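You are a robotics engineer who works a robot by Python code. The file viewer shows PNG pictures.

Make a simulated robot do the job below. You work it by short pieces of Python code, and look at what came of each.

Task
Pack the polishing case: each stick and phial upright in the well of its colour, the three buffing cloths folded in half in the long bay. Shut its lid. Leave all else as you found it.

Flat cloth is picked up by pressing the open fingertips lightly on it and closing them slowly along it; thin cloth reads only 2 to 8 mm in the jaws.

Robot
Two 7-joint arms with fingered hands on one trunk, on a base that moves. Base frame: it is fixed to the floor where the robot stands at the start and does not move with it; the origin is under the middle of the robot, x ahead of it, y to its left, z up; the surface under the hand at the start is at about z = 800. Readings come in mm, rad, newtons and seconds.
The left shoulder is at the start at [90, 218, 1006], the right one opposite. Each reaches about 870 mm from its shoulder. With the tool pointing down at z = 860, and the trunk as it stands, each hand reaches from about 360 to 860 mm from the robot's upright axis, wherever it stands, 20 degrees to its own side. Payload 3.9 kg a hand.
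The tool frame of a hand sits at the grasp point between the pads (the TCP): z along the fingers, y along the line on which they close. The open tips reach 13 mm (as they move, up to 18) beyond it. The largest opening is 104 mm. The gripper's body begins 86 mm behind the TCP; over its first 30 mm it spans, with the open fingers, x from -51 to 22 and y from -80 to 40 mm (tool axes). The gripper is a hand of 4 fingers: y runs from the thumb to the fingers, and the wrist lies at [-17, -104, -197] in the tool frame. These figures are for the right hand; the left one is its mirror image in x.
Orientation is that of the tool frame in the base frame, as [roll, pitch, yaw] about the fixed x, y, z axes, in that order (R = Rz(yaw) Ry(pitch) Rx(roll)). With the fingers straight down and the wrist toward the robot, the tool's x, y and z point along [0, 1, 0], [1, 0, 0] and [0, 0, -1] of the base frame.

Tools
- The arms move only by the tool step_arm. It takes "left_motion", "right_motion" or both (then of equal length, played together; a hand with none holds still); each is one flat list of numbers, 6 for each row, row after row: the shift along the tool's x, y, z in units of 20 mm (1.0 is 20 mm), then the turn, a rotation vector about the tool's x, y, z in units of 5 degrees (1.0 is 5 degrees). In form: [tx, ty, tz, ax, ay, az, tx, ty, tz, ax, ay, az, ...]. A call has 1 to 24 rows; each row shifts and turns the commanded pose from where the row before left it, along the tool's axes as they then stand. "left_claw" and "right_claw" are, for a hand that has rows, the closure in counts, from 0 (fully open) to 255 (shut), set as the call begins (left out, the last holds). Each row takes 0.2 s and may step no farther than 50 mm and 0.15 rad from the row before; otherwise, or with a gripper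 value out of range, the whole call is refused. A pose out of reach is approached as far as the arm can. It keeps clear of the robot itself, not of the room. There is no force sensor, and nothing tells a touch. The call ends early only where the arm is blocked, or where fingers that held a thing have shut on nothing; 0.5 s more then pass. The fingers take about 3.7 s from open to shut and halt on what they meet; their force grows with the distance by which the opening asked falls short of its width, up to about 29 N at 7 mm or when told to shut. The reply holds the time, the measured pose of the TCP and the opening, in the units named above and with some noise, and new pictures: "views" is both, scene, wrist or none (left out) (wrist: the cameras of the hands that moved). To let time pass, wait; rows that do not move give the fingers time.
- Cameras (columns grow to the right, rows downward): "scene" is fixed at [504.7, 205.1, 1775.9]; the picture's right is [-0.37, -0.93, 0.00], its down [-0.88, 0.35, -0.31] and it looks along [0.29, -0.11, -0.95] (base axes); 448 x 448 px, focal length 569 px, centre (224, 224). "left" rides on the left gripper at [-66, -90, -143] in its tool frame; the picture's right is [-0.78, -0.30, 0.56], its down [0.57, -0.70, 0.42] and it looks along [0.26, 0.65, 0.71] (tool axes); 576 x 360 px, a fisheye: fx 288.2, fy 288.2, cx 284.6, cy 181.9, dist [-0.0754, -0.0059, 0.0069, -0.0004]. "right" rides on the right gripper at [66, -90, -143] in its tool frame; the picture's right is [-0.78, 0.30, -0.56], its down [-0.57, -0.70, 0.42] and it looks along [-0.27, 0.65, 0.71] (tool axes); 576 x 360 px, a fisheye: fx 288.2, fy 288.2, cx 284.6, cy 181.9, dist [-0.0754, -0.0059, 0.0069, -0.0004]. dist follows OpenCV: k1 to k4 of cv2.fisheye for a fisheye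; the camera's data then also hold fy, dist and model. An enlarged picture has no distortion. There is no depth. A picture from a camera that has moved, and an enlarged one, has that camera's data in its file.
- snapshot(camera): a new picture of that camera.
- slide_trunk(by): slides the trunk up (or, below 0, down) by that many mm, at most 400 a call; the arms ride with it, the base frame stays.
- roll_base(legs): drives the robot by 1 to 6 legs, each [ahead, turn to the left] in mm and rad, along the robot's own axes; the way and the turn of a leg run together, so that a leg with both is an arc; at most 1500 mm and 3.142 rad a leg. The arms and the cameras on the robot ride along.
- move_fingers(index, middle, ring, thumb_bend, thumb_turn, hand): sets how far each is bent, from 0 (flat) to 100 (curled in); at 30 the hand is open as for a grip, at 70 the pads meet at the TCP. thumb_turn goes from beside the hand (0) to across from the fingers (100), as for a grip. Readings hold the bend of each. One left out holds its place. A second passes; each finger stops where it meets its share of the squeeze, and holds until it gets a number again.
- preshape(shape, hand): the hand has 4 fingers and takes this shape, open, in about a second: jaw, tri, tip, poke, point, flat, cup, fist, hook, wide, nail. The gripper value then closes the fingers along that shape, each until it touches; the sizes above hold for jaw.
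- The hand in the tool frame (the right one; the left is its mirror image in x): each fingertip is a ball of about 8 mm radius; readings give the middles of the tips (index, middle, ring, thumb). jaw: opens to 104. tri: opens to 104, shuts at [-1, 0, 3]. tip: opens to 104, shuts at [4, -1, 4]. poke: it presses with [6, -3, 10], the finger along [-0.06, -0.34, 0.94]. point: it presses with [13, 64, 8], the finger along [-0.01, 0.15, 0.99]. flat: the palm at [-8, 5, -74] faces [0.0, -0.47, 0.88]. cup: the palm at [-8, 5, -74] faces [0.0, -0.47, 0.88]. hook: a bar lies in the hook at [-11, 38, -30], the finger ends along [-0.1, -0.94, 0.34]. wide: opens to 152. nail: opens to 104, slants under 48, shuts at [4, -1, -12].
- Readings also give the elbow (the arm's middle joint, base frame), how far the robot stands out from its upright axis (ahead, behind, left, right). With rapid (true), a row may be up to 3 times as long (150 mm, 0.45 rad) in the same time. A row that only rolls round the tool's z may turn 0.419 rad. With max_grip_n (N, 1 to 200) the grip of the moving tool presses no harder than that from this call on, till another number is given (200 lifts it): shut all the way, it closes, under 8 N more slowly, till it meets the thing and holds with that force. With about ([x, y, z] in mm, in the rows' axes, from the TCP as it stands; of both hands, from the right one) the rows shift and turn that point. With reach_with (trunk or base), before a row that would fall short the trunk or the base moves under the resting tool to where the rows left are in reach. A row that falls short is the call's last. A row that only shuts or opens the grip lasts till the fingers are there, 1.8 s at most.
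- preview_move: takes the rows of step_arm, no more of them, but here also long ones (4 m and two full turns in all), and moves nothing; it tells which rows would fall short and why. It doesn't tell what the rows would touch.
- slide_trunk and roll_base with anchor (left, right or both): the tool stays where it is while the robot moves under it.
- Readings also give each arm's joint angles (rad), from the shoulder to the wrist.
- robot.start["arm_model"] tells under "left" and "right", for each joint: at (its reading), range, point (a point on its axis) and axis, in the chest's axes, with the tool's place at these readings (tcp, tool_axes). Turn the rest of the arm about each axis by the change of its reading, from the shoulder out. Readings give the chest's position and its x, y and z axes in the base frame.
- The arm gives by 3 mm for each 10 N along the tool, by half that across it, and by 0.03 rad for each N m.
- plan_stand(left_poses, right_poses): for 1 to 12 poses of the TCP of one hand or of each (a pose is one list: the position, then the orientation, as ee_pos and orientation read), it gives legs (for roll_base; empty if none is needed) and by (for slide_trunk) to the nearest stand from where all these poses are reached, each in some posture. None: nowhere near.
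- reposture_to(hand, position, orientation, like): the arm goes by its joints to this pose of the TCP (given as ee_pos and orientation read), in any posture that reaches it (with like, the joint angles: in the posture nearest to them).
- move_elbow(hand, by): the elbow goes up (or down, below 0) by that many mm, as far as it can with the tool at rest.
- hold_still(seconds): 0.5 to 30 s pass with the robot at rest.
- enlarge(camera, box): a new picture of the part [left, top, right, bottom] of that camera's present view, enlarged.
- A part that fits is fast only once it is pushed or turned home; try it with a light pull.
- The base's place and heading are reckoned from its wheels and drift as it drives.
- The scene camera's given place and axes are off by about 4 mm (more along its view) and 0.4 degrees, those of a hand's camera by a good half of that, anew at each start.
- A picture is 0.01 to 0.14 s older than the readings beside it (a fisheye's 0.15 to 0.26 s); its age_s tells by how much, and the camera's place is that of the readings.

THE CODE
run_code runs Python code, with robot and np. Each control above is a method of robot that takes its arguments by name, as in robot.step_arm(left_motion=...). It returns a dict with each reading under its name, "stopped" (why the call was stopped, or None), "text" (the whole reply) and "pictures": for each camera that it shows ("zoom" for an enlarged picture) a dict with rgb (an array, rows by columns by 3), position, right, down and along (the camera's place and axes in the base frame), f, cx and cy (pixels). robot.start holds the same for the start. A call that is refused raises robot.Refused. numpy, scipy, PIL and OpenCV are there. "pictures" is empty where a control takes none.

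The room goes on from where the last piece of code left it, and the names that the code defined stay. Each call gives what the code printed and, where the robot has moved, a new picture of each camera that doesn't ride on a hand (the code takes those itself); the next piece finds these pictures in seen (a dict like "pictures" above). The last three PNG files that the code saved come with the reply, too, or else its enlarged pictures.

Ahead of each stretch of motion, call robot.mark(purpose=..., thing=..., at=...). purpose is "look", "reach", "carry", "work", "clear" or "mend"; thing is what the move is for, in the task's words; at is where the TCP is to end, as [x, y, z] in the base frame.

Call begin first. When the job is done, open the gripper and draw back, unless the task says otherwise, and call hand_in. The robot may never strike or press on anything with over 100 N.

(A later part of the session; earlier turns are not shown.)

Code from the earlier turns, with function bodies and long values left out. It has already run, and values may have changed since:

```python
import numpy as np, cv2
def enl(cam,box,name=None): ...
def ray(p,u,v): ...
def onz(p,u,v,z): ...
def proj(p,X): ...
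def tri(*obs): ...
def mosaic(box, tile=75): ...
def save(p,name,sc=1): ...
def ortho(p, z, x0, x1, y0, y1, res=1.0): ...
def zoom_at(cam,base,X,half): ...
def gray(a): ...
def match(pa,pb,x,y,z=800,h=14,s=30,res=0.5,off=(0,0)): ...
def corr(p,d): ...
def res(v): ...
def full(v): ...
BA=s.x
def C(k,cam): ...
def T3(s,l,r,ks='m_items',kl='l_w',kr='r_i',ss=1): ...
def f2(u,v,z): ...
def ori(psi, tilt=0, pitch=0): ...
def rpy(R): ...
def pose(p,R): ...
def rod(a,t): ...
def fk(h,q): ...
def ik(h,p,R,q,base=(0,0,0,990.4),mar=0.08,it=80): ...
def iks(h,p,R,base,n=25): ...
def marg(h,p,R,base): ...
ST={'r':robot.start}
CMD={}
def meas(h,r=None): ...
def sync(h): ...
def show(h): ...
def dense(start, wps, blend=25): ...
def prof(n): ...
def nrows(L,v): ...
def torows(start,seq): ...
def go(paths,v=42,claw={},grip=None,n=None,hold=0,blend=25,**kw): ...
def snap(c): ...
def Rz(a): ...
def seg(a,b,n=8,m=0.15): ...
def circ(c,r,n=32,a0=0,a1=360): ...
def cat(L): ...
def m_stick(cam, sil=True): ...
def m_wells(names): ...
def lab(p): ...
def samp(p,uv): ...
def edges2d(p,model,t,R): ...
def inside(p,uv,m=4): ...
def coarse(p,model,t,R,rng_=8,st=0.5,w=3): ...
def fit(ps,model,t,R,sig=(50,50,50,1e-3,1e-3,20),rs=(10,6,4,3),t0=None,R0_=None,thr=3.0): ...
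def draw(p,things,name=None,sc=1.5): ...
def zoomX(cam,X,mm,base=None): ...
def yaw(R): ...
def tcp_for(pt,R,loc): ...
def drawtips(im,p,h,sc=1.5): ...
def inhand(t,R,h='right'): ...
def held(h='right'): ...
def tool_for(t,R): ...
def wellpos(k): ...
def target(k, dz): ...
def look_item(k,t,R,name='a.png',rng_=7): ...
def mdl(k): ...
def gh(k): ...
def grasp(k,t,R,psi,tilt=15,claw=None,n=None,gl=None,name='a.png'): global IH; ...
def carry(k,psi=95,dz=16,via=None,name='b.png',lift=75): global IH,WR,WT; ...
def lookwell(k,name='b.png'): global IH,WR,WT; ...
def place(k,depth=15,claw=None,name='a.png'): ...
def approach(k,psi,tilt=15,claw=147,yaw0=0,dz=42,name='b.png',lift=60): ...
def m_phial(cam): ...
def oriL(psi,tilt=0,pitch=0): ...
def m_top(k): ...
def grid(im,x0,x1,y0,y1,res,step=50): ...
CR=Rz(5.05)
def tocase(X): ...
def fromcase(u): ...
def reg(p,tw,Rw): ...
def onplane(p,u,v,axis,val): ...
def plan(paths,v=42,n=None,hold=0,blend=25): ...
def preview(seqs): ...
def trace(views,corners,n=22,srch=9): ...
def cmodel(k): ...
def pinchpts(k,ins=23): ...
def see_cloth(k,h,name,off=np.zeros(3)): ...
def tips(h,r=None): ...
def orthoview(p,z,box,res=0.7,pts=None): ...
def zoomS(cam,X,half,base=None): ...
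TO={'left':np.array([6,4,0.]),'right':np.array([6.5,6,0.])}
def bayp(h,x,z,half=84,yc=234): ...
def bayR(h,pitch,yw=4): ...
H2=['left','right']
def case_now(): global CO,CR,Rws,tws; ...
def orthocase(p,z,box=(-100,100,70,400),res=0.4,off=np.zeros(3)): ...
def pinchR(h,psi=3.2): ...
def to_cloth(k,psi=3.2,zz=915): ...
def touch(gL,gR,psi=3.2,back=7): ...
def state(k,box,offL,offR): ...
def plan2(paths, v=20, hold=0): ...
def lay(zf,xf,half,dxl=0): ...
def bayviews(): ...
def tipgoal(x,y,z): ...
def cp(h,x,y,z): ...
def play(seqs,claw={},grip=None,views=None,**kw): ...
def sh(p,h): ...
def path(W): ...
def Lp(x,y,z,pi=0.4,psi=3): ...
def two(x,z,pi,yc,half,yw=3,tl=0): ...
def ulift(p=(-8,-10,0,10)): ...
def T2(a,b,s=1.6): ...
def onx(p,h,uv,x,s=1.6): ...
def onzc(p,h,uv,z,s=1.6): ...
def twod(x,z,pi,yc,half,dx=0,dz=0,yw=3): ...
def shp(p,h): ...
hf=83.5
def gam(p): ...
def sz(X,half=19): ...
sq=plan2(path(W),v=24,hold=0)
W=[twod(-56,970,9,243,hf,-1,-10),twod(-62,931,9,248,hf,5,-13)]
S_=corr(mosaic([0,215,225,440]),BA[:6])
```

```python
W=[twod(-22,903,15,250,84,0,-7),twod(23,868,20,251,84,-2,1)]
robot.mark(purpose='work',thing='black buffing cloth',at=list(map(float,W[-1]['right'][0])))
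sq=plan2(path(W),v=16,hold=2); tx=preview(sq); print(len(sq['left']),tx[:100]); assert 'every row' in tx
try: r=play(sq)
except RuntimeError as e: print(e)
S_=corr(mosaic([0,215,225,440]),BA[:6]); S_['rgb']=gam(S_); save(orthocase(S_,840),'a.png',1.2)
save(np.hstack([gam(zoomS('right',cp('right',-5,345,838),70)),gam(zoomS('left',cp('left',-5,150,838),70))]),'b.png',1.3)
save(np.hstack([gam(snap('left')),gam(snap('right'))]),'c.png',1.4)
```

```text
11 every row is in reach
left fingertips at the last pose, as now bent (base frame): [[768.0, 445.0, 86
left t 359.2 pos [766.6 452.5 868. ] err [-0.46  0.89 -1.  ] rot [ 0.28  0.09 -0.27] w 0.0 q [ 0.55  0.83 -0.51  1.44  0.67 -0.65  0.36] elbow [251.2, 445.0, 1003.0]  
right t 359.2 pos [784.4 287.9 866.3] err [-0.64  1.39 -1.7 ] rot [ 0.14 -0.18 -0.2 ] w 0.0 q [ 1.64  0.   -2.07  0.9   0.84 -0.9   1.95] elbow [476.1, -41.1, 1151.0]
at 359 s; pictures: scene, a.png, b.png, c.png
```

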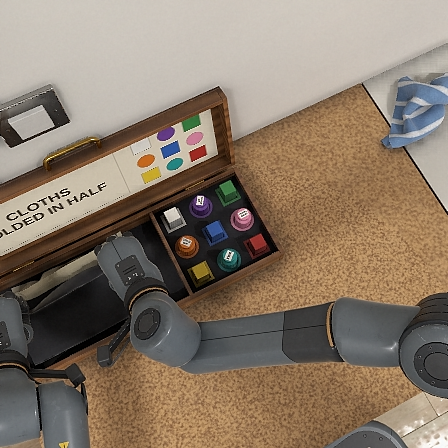

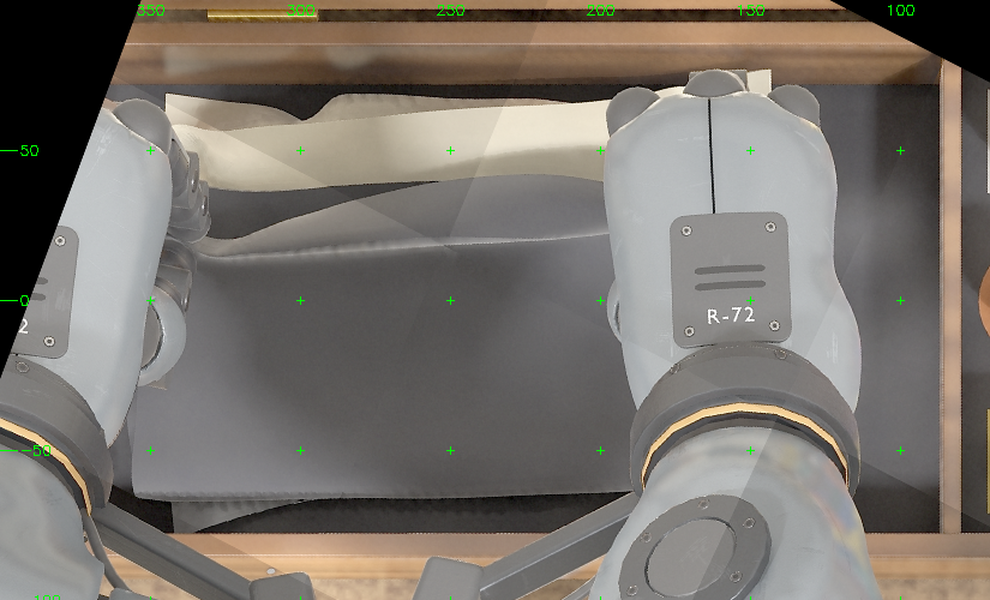

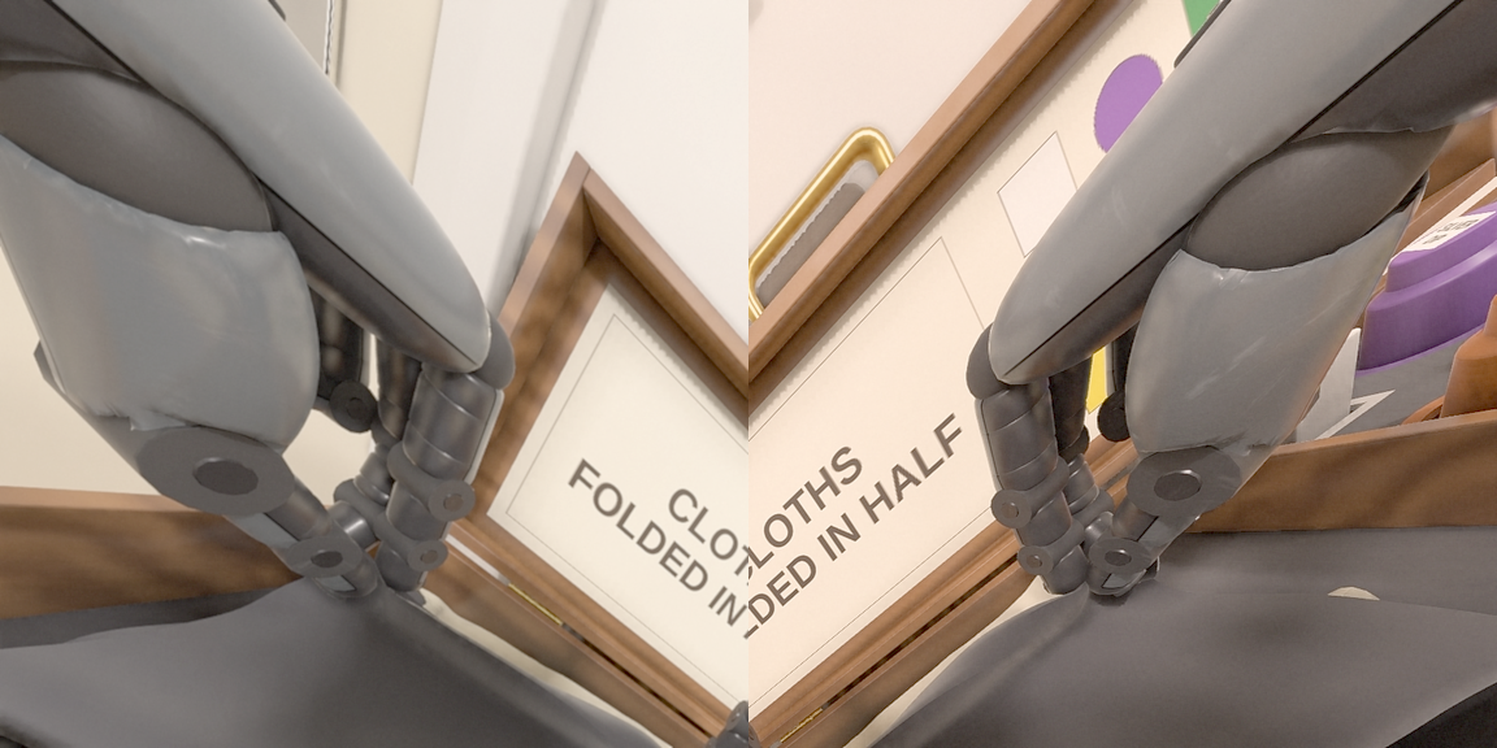

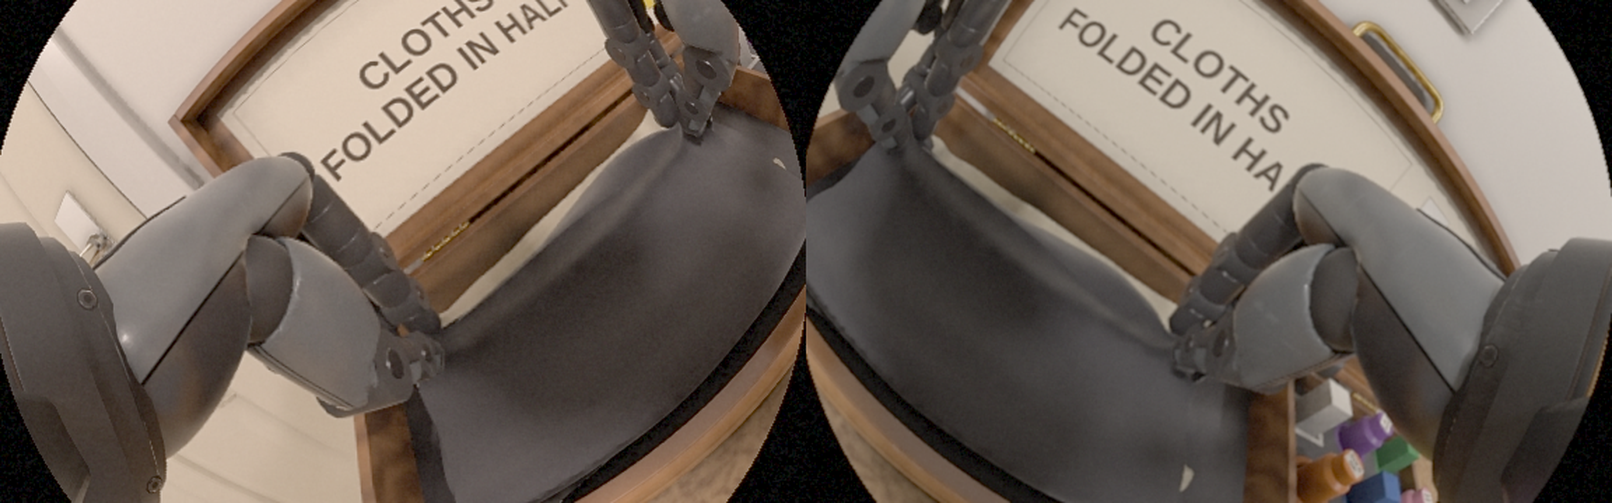

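```python
W=[twod(23,876,31,251,84,0,4)]
robot.mark(purpose='clear',thing='black buffing cloth',at=list(map(float,W[-1]['right'][0])))
sq=plan2(path(W),v=24,hold=0); tx=preview(sq); print(len(sq['left']),tx[:100]); assert 'every row' in tx
try:
    r=play(sq)
    r=play({h:[CMD[h]]*2 for h in H2},claw={h:195 for h in H2})
except RuntimeError as e: print(e)
S_=corr(mosaic([0,215,225,440]),BA[:6]); S_['rgb']=gam(S_); save(orthocase(S_,840),'a.png',1.2)
save(np.hstack([gam(zoomS('right',cp('right',25,345,842),45)),gam(zoomS('left',cp('left',25,150,842),45))]),'b.png',1.3)
save(np.hstack([gam(snap('left')),gam(snap('right'))]),'c.png',1.4)
```

```text
4 every row is in reach
left fingertips at the last pose, as now bent (base frame): [[770.0, 445.0, 87
left t 360.5 pos [768.6 453.  879. ] err [-0.45  1.2  -1.  ] rot [-0.01  0.31 -0.21] w 0.0 q [ 0.43  0.78 -0.42  1.48  0.49 -0.46  0.42] elbow [229.0, 434.9, 977.9]  
right t 360.5 pos [783.6 288.2 873.7] err [-1.44  1.69 -2.3 ] rot [ 0.2  -0.18 -0.08] w 0.0 q [ 1.62  0.01 -2.11  0.96  0.58 -1.    2.16] elbow [478.0, -45.8, 1144.0]  
left t 361.9 pos [768.6 452.8 878.8] err [-0.45  1.   -1.2 ] rot [ 0.1   0.37 -0.15] w 23.3 q [ 0.43  0.78 -0.42  1.48  0.49 -0.46  0.41] elbow [229.0, 434.9, 977.9]  
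right t 361.9 pos [784. 288. 874.] err [-1.04  1.49 -2.  ] rot [ 0.21 -0.29 -0.08] w 25.0 q [ 1.62  0.01 -2.11  0.96  0.58 -1.    2.16] elbow [478.0, -45.8, 1144.0]
at 362 s; pictures: scene, a.png, b.png, c.png
```

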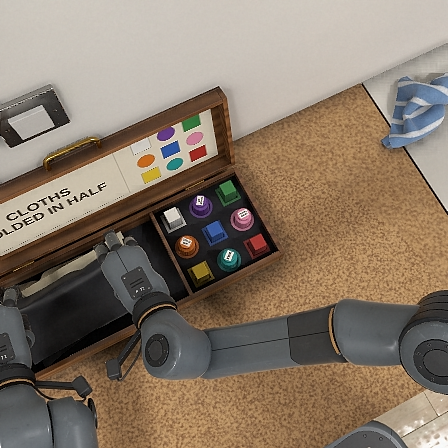

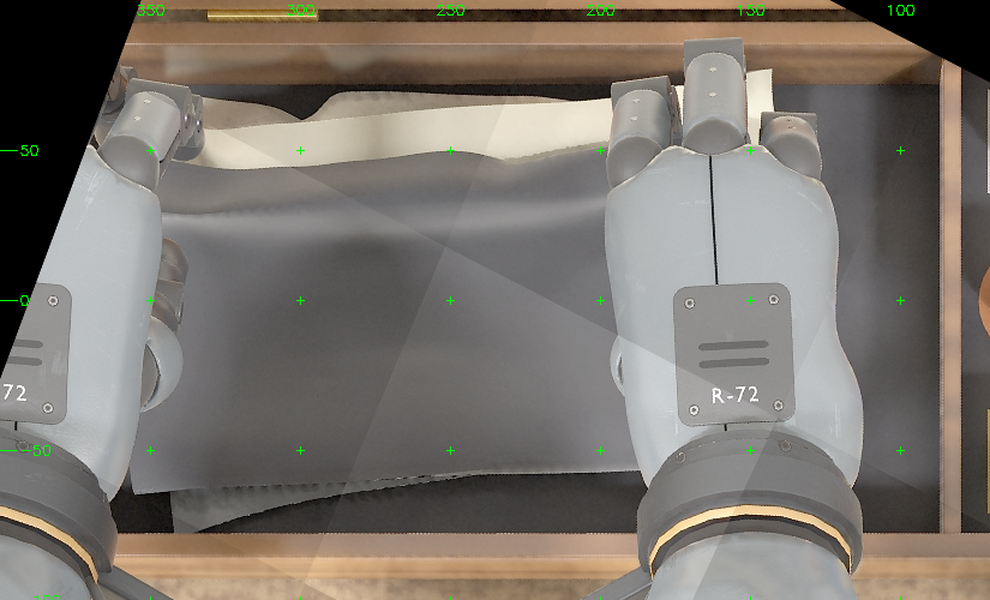

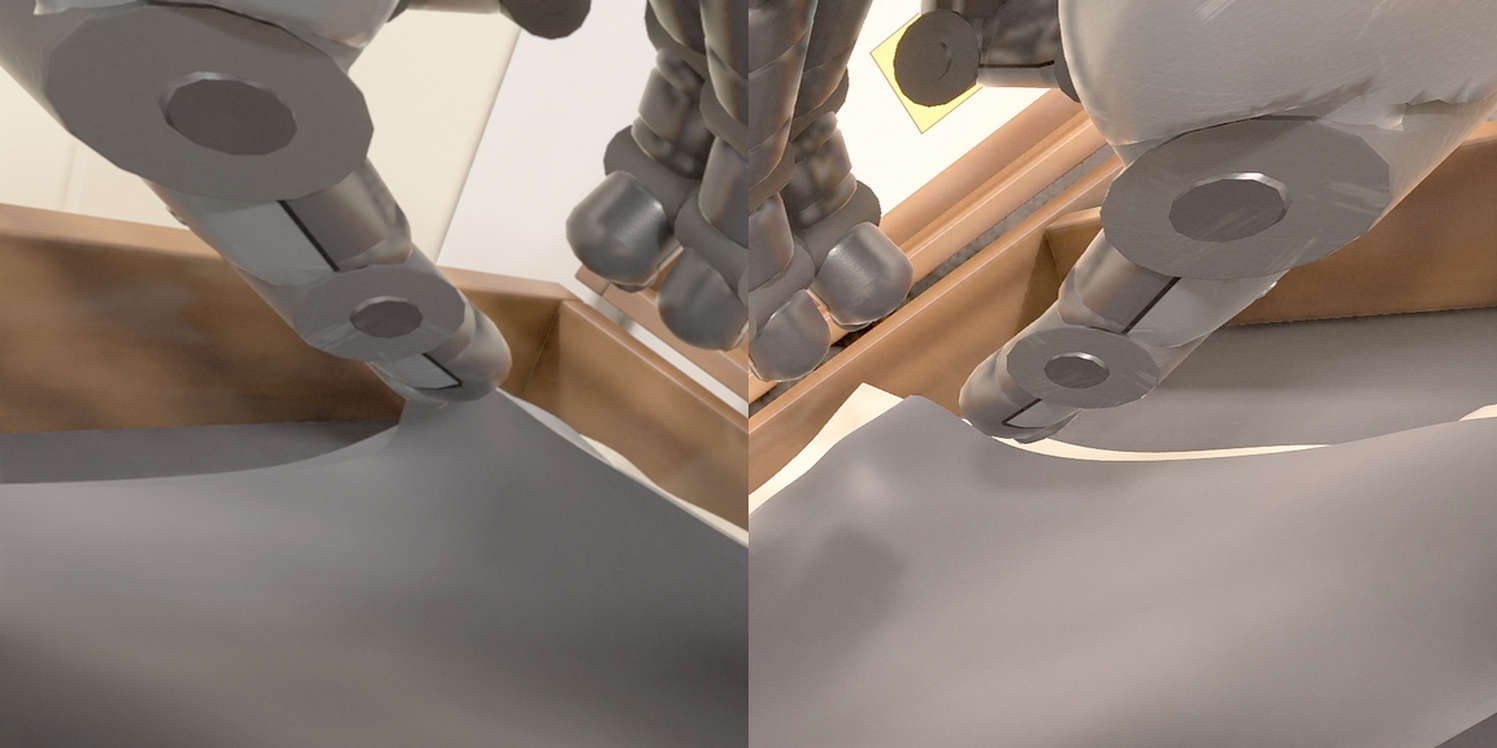

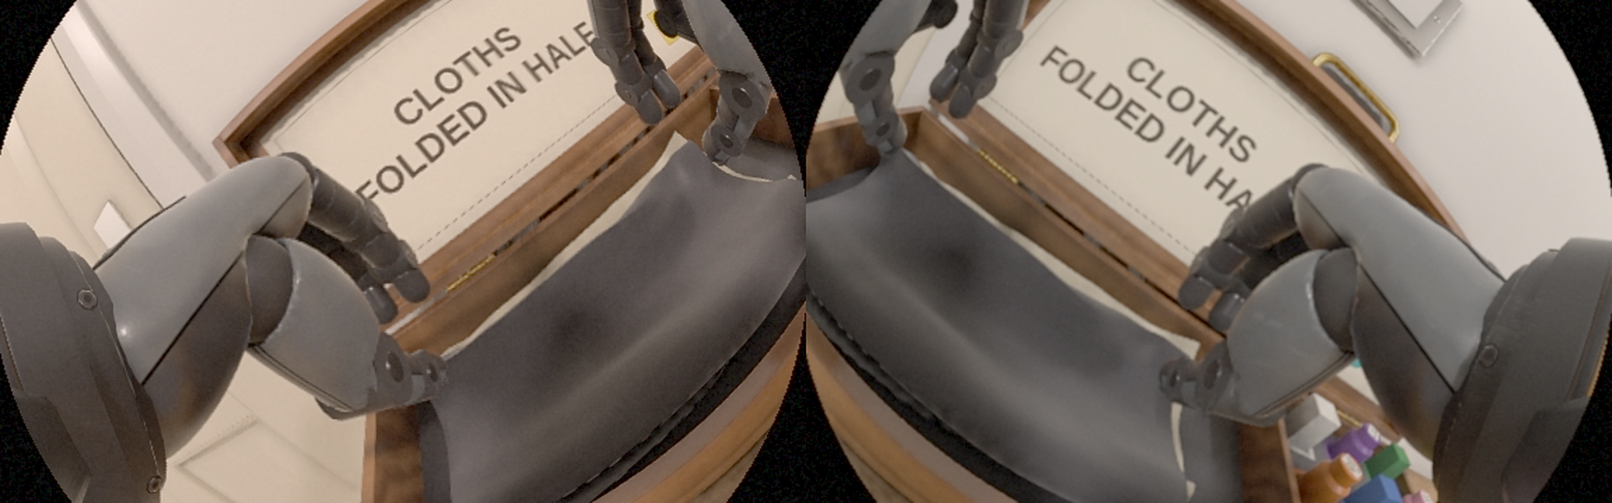

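```python
W=[twod(12,895,28,251,84,0,2),twod(-28,922,20,245,90)]
robot.mark(purpose='clear',thing='black buffing cloth',at=list(map(float,W[-1]['right'][0])))
r=play(plan2(path(W),v=24,hold=2))
S_=corr(mosaic([0,215,225,440]),BA[:6]); S_['rgb']=gam(S_); save(orthocase(S_,840),'a.png',1.2)
pr=zoomS('right',cp('right',40,348,842),35); pl=zoomS('left',cp('left',45,148,842),35)
save(np.hstack([gam(pr),gam(pl)]),'b.png',1.3)
Sc=snap('scene'); sA=sz([48,345,840],22); sB=sz([55,150,840],22)
save(np.hstack([gam(sA),gam(sB)]),'c.png',1.6)
```

```text
left t 363.4 pos [717.9 447.9 920.8] err [-0.37  0.81 -1.2 ] rot [ 0.16  0.2  -0.04] w 23.3 q [ 0.43  0.99 -0.42  1.73  0.68 -0.76  0.47] elbow [206.0, 474.0, 1020.0]  
right t 363.4 pos [734.5 271.1 919.7] err [-0.87  1.24 -2.3 ] rot [ 0.23 -0.4   0.03] w 25.0 q [ 1.76  0.23 -1.93  1.35  0.76 -1.1   2.02] elbow [499.0, -84.0, 1205.9]
at 363 s; pictures: scene, a.png, b.png, c.png
```

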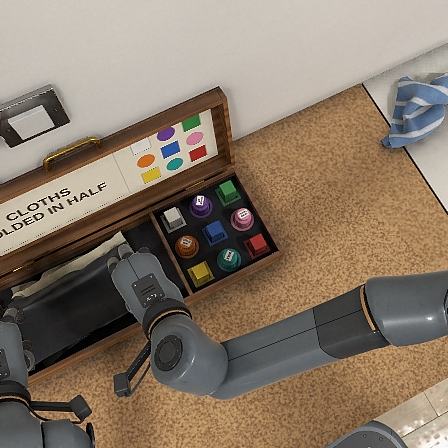

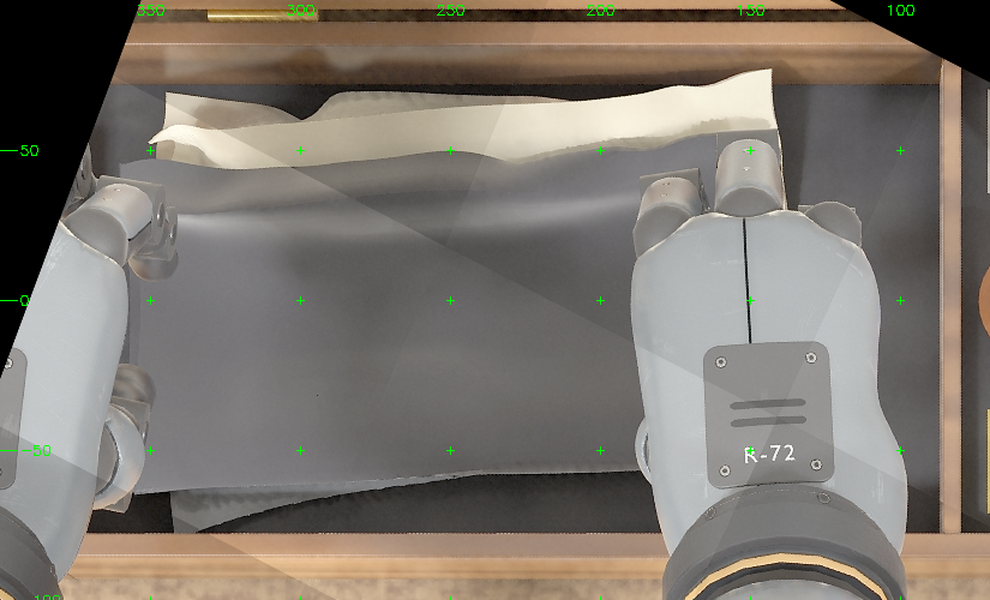

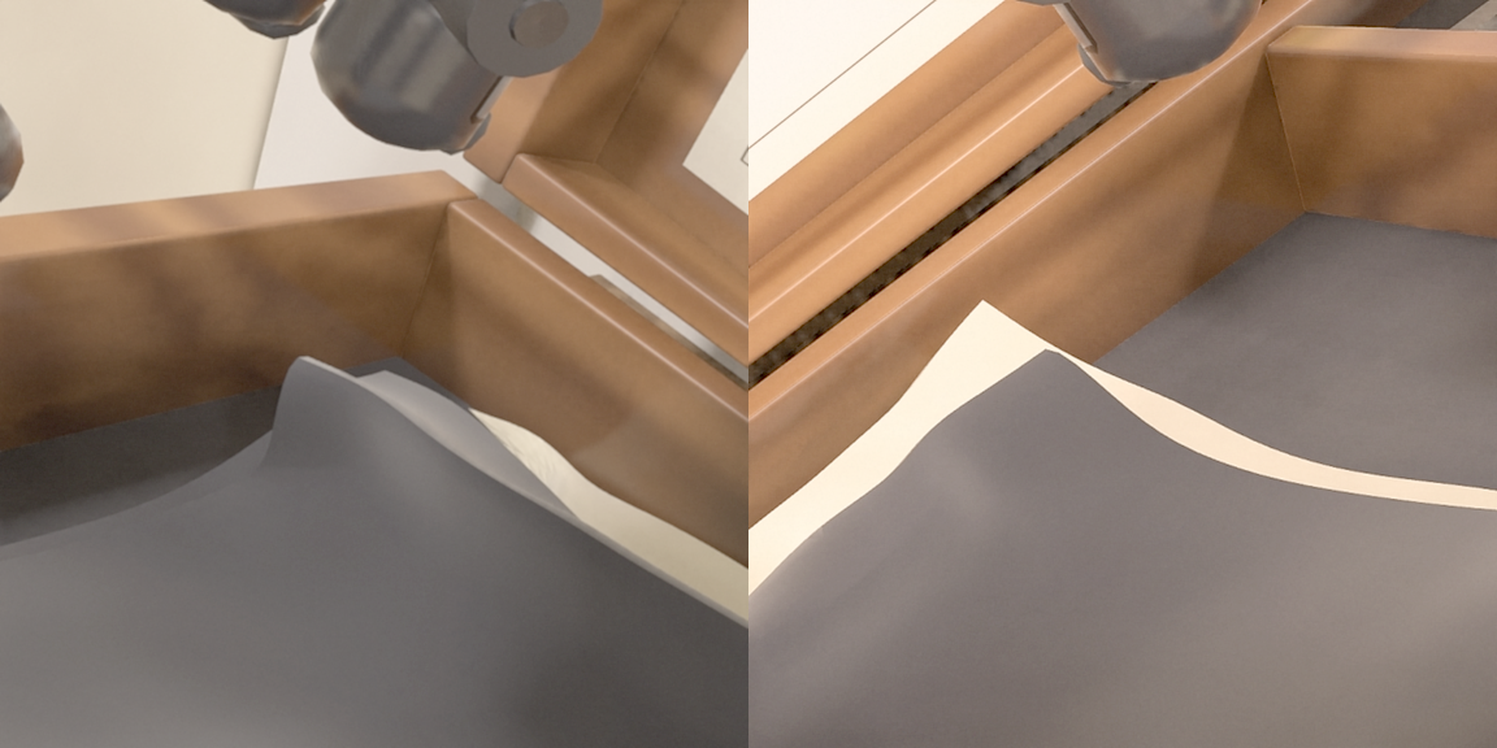

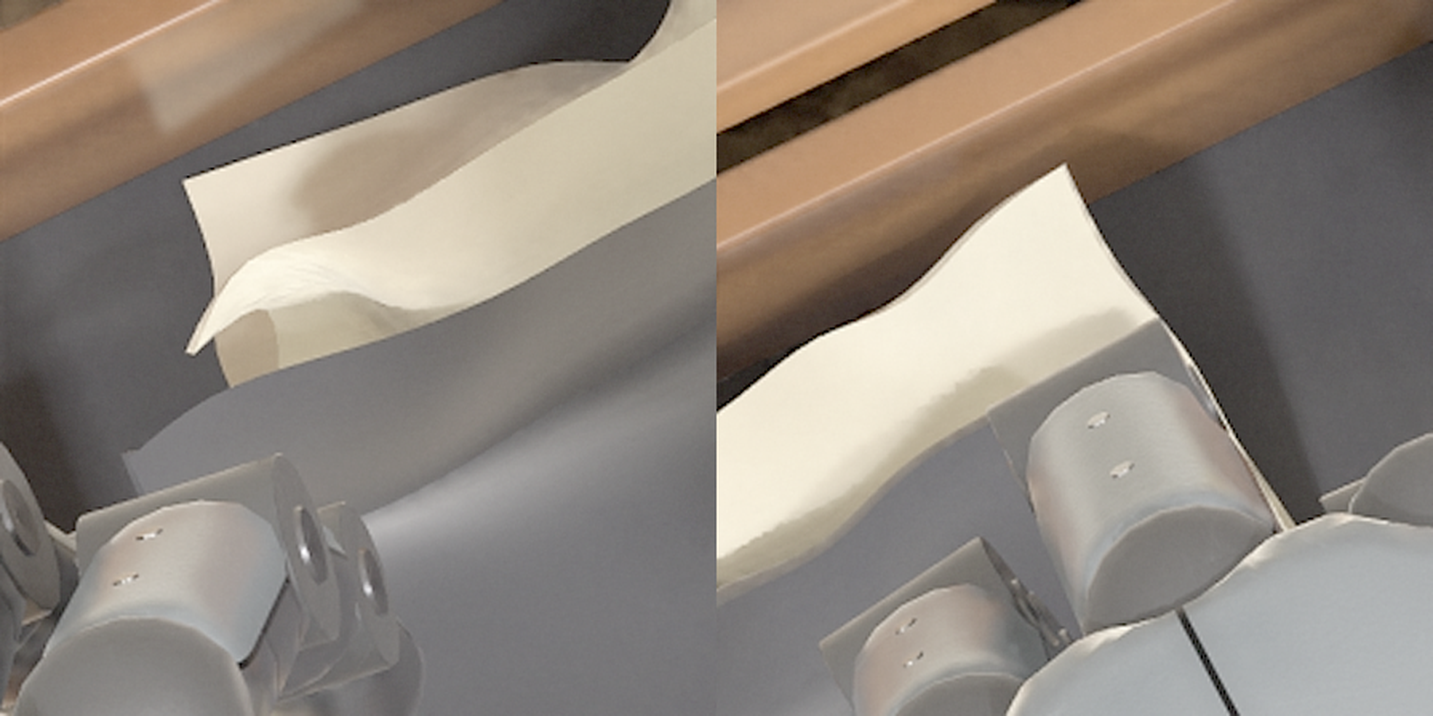

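```python
def TS(ps,uvs,ph,h,uvh):
    X,e=tri((corr(ps,BA[:6]),*uvs),(sh(ph,h),*uvh)); return np.round(tocase(X),1),e
print('beige top right',TS(sB,((1063-717)/1.6,165/1.6),pl,'left',((983-749)/1.3,300/1.3)))
print('black top right',TS(sB,((1158-717)/1.6,320/1.6),pl,'left',((1052-749)/1.3,350/1.3)))
for z in [850,860,870]: print('tent',onzc(pr,'right',(303,357),z,1.3),onzc(pr,'right',(385,371),z,1.3),onzc(pr,'right',(520,430),z,1.3))
def onzs(ps,uv,z,s=1.6):
    o,d=ray(corr(ps,BA[:6]),uv[0]/s,uv[1]/s); o=tocase(o); d=CR.T@d; return np.round(o+d*(z-o[2])/d[2],1)
for z in [820,835,850,860]: print(z,'beige bottom L',onzs(sA,(184,180),z),'top L',onzs(sA,(189,352),z),'curl',onzs(sA,(290,250),z),'black edge',onzs(sA,(280,370),z),'tent',onzs(sA,(380,515),z))
```

```text
beige top right (array([ 72.6, 142.1, 851. ]), [0.8, 0.8])
black top right (array([ 56.5, 142. , 844.6]), [1.5, 1.5])
tent [ 31.3 362.6 850. ] [ 39.3 356.7 850. ] [ 46.3 339.1 850. ]
tent [ 20.3 354.3 860. ] [ 27.9 348.7 860. ] [ 34.5 332.2 860. ]
tent [  9.3 346.  870. ] [ 16.5 340.7 870. ] [ 22.7 325.2 870. ]
820 beige bottom L [ 76.4 349.3 820. ] top L [ 59.1 355.3 820. ] curl [ 64.4 342.1 820. ] black edge [ 53.  347.6 820. ] tent [ 34.2 343.8 820. ]
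835 beige bottom L [ 71.1 345.7 835. ] top L [ 54.1 351.6 835. ] curl [ 59.3 338.6 835. ] black edge [ 48.1 344.  835. ] tent [ 29.6 340.3 835. ]
850 beige bottom L [ 65.9 342.1 850. ] top L [ 49.1 347.9 850. ] curl [ 54.2 335.1 850. ] black edge [ 43.3 340.4 850. ] tent [ 25.  336.8 850. ]
860 beige bottom L [ 62.4 339.7 860. ] top L [ 45.8 345.4 860. ] curl [ 50.9 332.8 860. ] black edge [ 40. 338. 860.] tent [ 21.9 334.4 860. ]
at 363 s; pictures: none, as the robot has not moved
```

```python
robot.mark(purpose='reach',thing='beige buffing cloth corner',at=list(map(float,cp('left',44,346,866))))
r=robot.preshape(shape='poke',hand='left'); ST['r']=r; print(r['left_fingertips'],r['left_bend'])
PK=np.array([-6.5,-0.3,2.5])
def poke(x,y,z,pi=33,psi=5):  # tip centre in the BA case frame
    R=oriL(psi,0,pi); return (cp('left',x,y,z-5)-R@PK,R)
P={'left':[poke(10,342,900,28),poke(40,346,872)],'right':[(cp('right',-45,10,935),ori(16,0,20)),(cp('right',-50,-165,915),ori(28,0,20))]}
sq=plan2(P,v=44,hold=2); tx=preview(sq); print(len(sq['left']),tx[:400]); assert 'every row' in tx
r=play(sq)
print(r['left_fingertips'],r['left_bend'],np.array([tocase(t-TO['left']) for t in tips('left')]))
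pr=zoomS('right',cp('right',50,142,835),30); save(gam(pr),'a.png',1.6)
save(gam(zoomS('right',cp('right',45,340,845),30)),'b.png',1.6)
save(np.hstack([gam(snap('left')),gam(snap('right'))]),'c.png',1.4)
```

```text
[[-5.6, -7.6, -0.4], [11.6, -3.4, -40.6], [30.2, -7.0, -46.9], [-17.6, 0.8, -33.5]] [73.0, 90.0, 91.0, 100.0, 85.0]
12 every row is in reach
left fingertips at the last pose, as now bent (base frame): [[777.0, 465.0, 865.0], [757.0, 480.0, 901.0], [749.0, 498.0, 904.0], [767.0, 452.0, 898.0]]
right fingertips at the last pose, as now bent (base frame): [[755.0, -32.0, 915.0], [765.0, -50.0, 915.0], [733.0, -88.0, 960.0], [725.0, -59.0, 902.0]]
left t 367.7 pos [782.6 471.2 868.5] err [-0.69  0.5  -0.76] rot [ 0.14  0.38 -0.29] w 0.0 q [ 0.46  0.73 -0.42  1.36  0.39 -0.39  0.47] elbow [240.8, 425.1, 972.8]  
right t 367.7 pos [741.6 -49.8 912.1] err [-1.37  1.01 -2.9 ] rot [ 0.25 -0.23 -0.26] w 25.0 q [ 1.64  1.35 -2.15  2.   -0.13 -0.49  2.08] elbow [442.9, -391.1, 1242.0]  
[[-6.9, -0.7, 3.3], [10.5, -2.9, -44.9], [30.3, -7.6, -53.5], [-7.5, -3.9, -40.5]] [71.0, 93.0, 95.0, 100.0, 100.0] [[ 39.4  346.17 865.32]
 [ 11.73 363.73 904.78]
 [ 13.08 345.73 900.48]]
at 368 s; pictures: scene, a.png, b.png, c.png
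```

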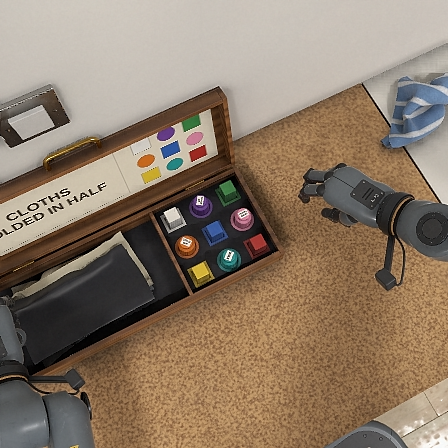

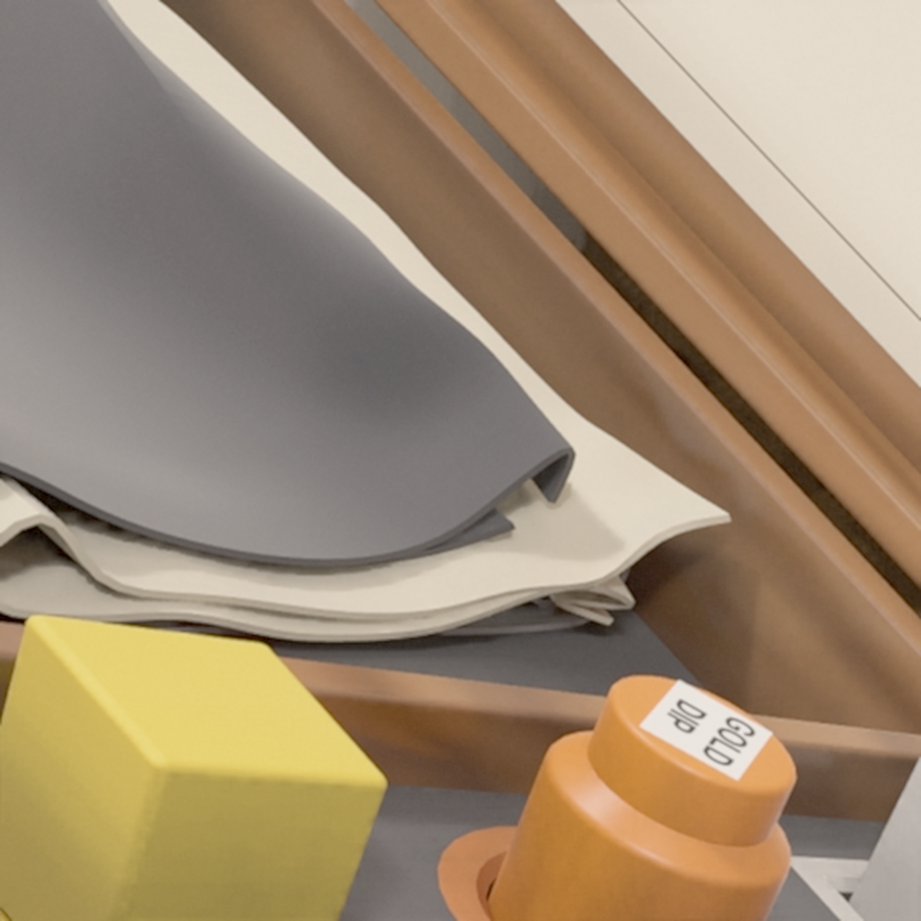

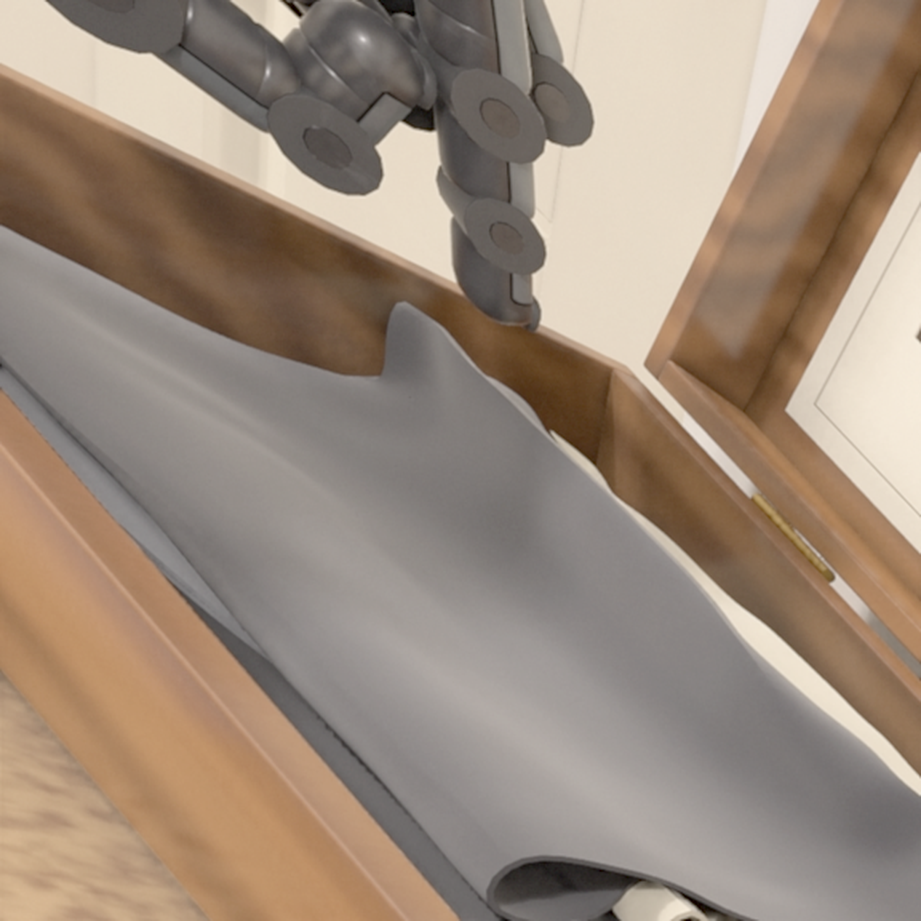

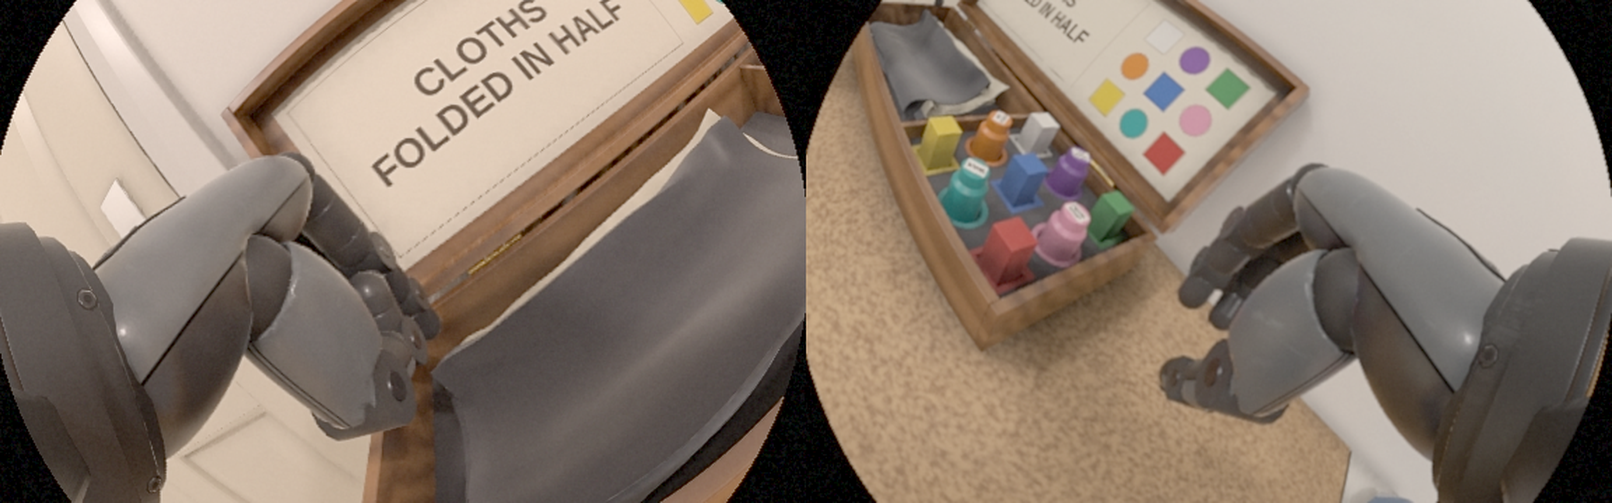

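```python
def ony(p,h,uv,y,s=1.6):
    o,d=ray(sh(p,h),uv[0]/s,uv[1]/s); o=tocase(o); d=CR.T@d; return np.round(o+d*(y-o[1])/d[1],1)
for nm,u in [('beige top',(729,517)),('beige low a',(612,622)),('beige low b',(633,603)),('black top',(555,500)),('black low',(512,527)),('black ridge',(570,450))]:
    print(nm,ony(pr,'right',u,138),ony(pr,'right',u,143))
save(gam(zoomS('right',cp('right',58,142,832),12)),'a.png',1.5)
S_=corr(mosaic([0,215,225,440]),BA[:6]); S_['rgb']=gam(S_); save(orthocase(S_,840),'b.png',1.2)
```

```text
beige top [ 76.6 138.  851.5] [ 81.3 143.  848.7]
beige low a [ 64.6 138.  829.1] [ 69.1 143.  825.8]
beige low b [ 66.7 138.  833.1] [ 71.2 143.  829.9]
black top [ 48.7 138.  848.2] [ 52.9 143.  845.2]
black low [ 43.9 138.  842.3] [ 48.1 143.  839.3]
black ridge [ 48.1 138.  856.6] [ 52.3 143.  853.9]
at 368 s; pictures: a.png, b.png
```

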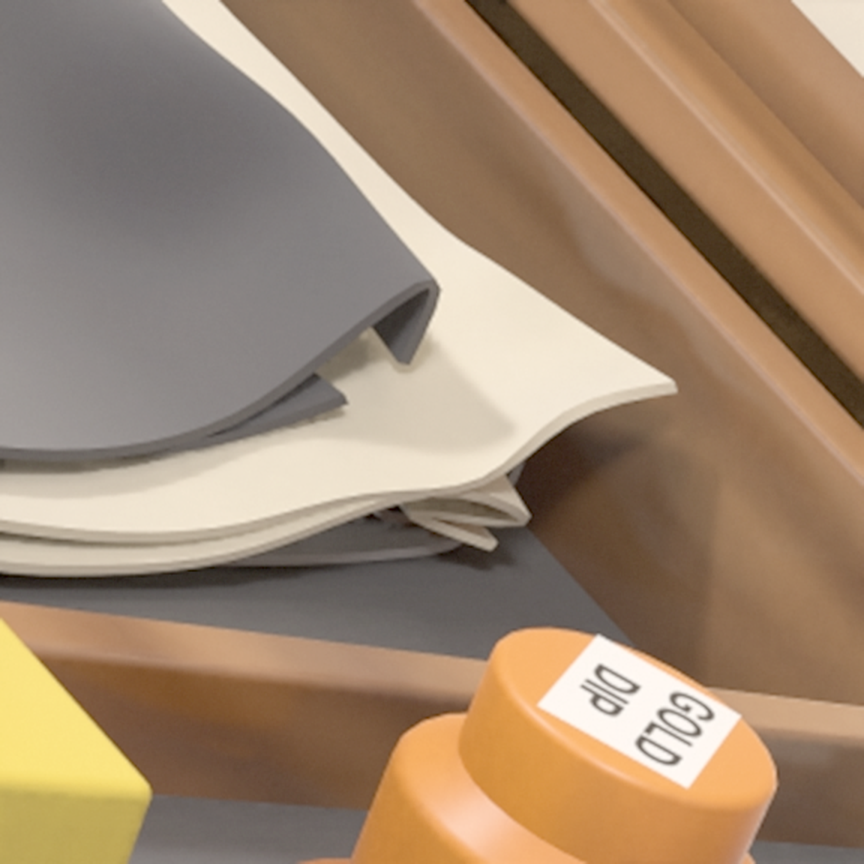

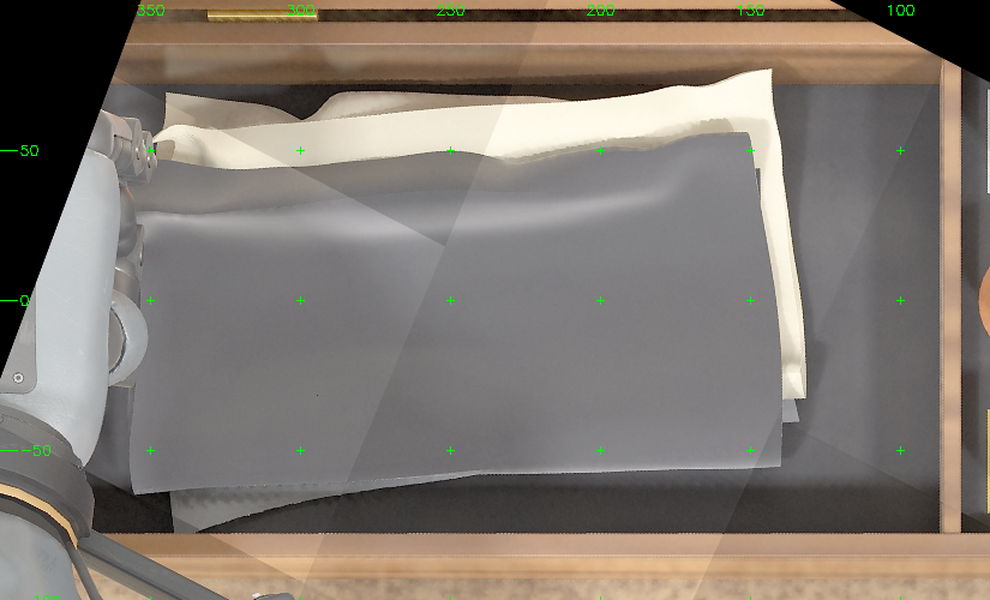

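```python
Wp=[poke(45,346,857),poke(56,346,845),poke(66,346,835)]
robot.mark(purpose='work',thing='beige buffing cloth corner',at=list(map(float,Wp[-1][0])))
sq=plan2({'left':Wp},v=8,hold=1)
try: r=play(sq)
except RuntimeError as e: print(e)
print(np.array([tocase(t-TO['left']) for t in tips('left')])[0])
save(gam(zoomS('right',cp('right',55,345,840),18)),'b.png',1.5)
Sc=snap('scene'); save(gam(sz([55,340,840],22)),'c.png',1.6)
```

```text
left t 369.7 pos [808.4 473.4 831. ] err [-0.78  0.31 -1.26] rot [ 0.2   0.38 -0.23] w 0.0 q [ 0.56  0.64 -0.47  1.13  0.41 -0.28  0.41] elbow [272.0, 405.0, 972.0]  
[ 65.3  345.99 827.82]
at 370 s; pictures: scene, b.png, c.png
```

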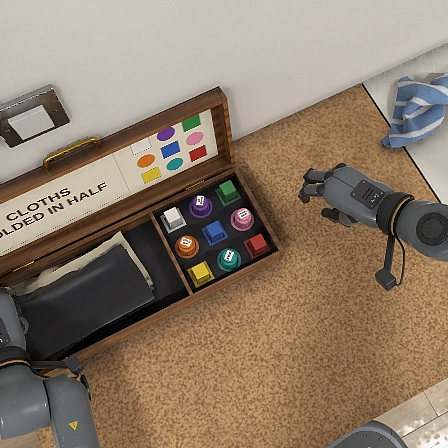

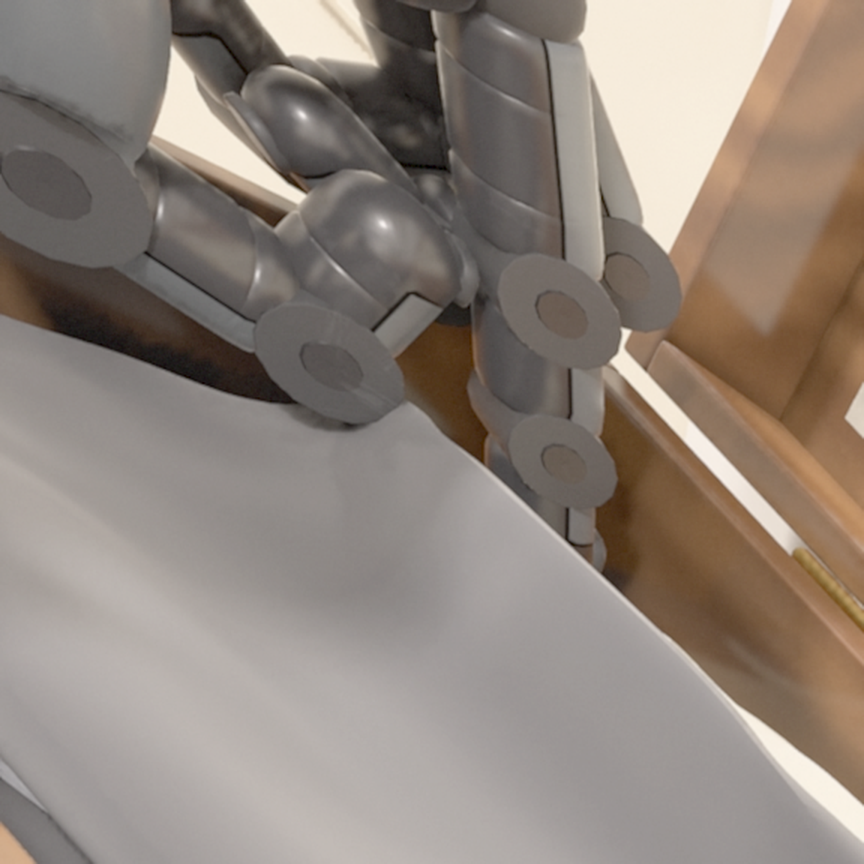

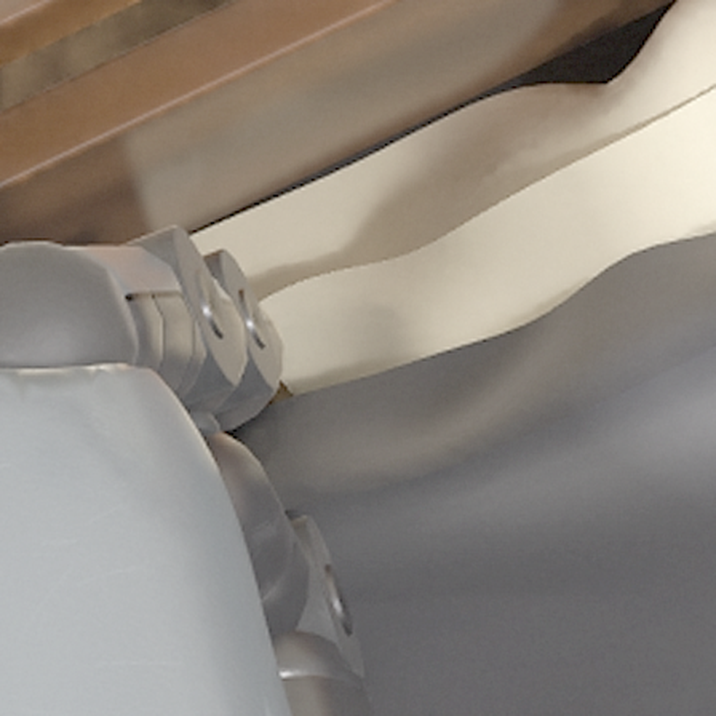

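```python
case_now()
hs=enl('scene',[36,118,112,194]); save(hs,'a.png',2)
save(snap('right'),'b.png',1.8); save(snap('left'),'c.png',1.8)
```

```text
case [771.04 112.11 838.2 ] 5.278931501260756 (226, 231, 0.47)
at 370 s; pictures: a.png, b.png, c.png
```

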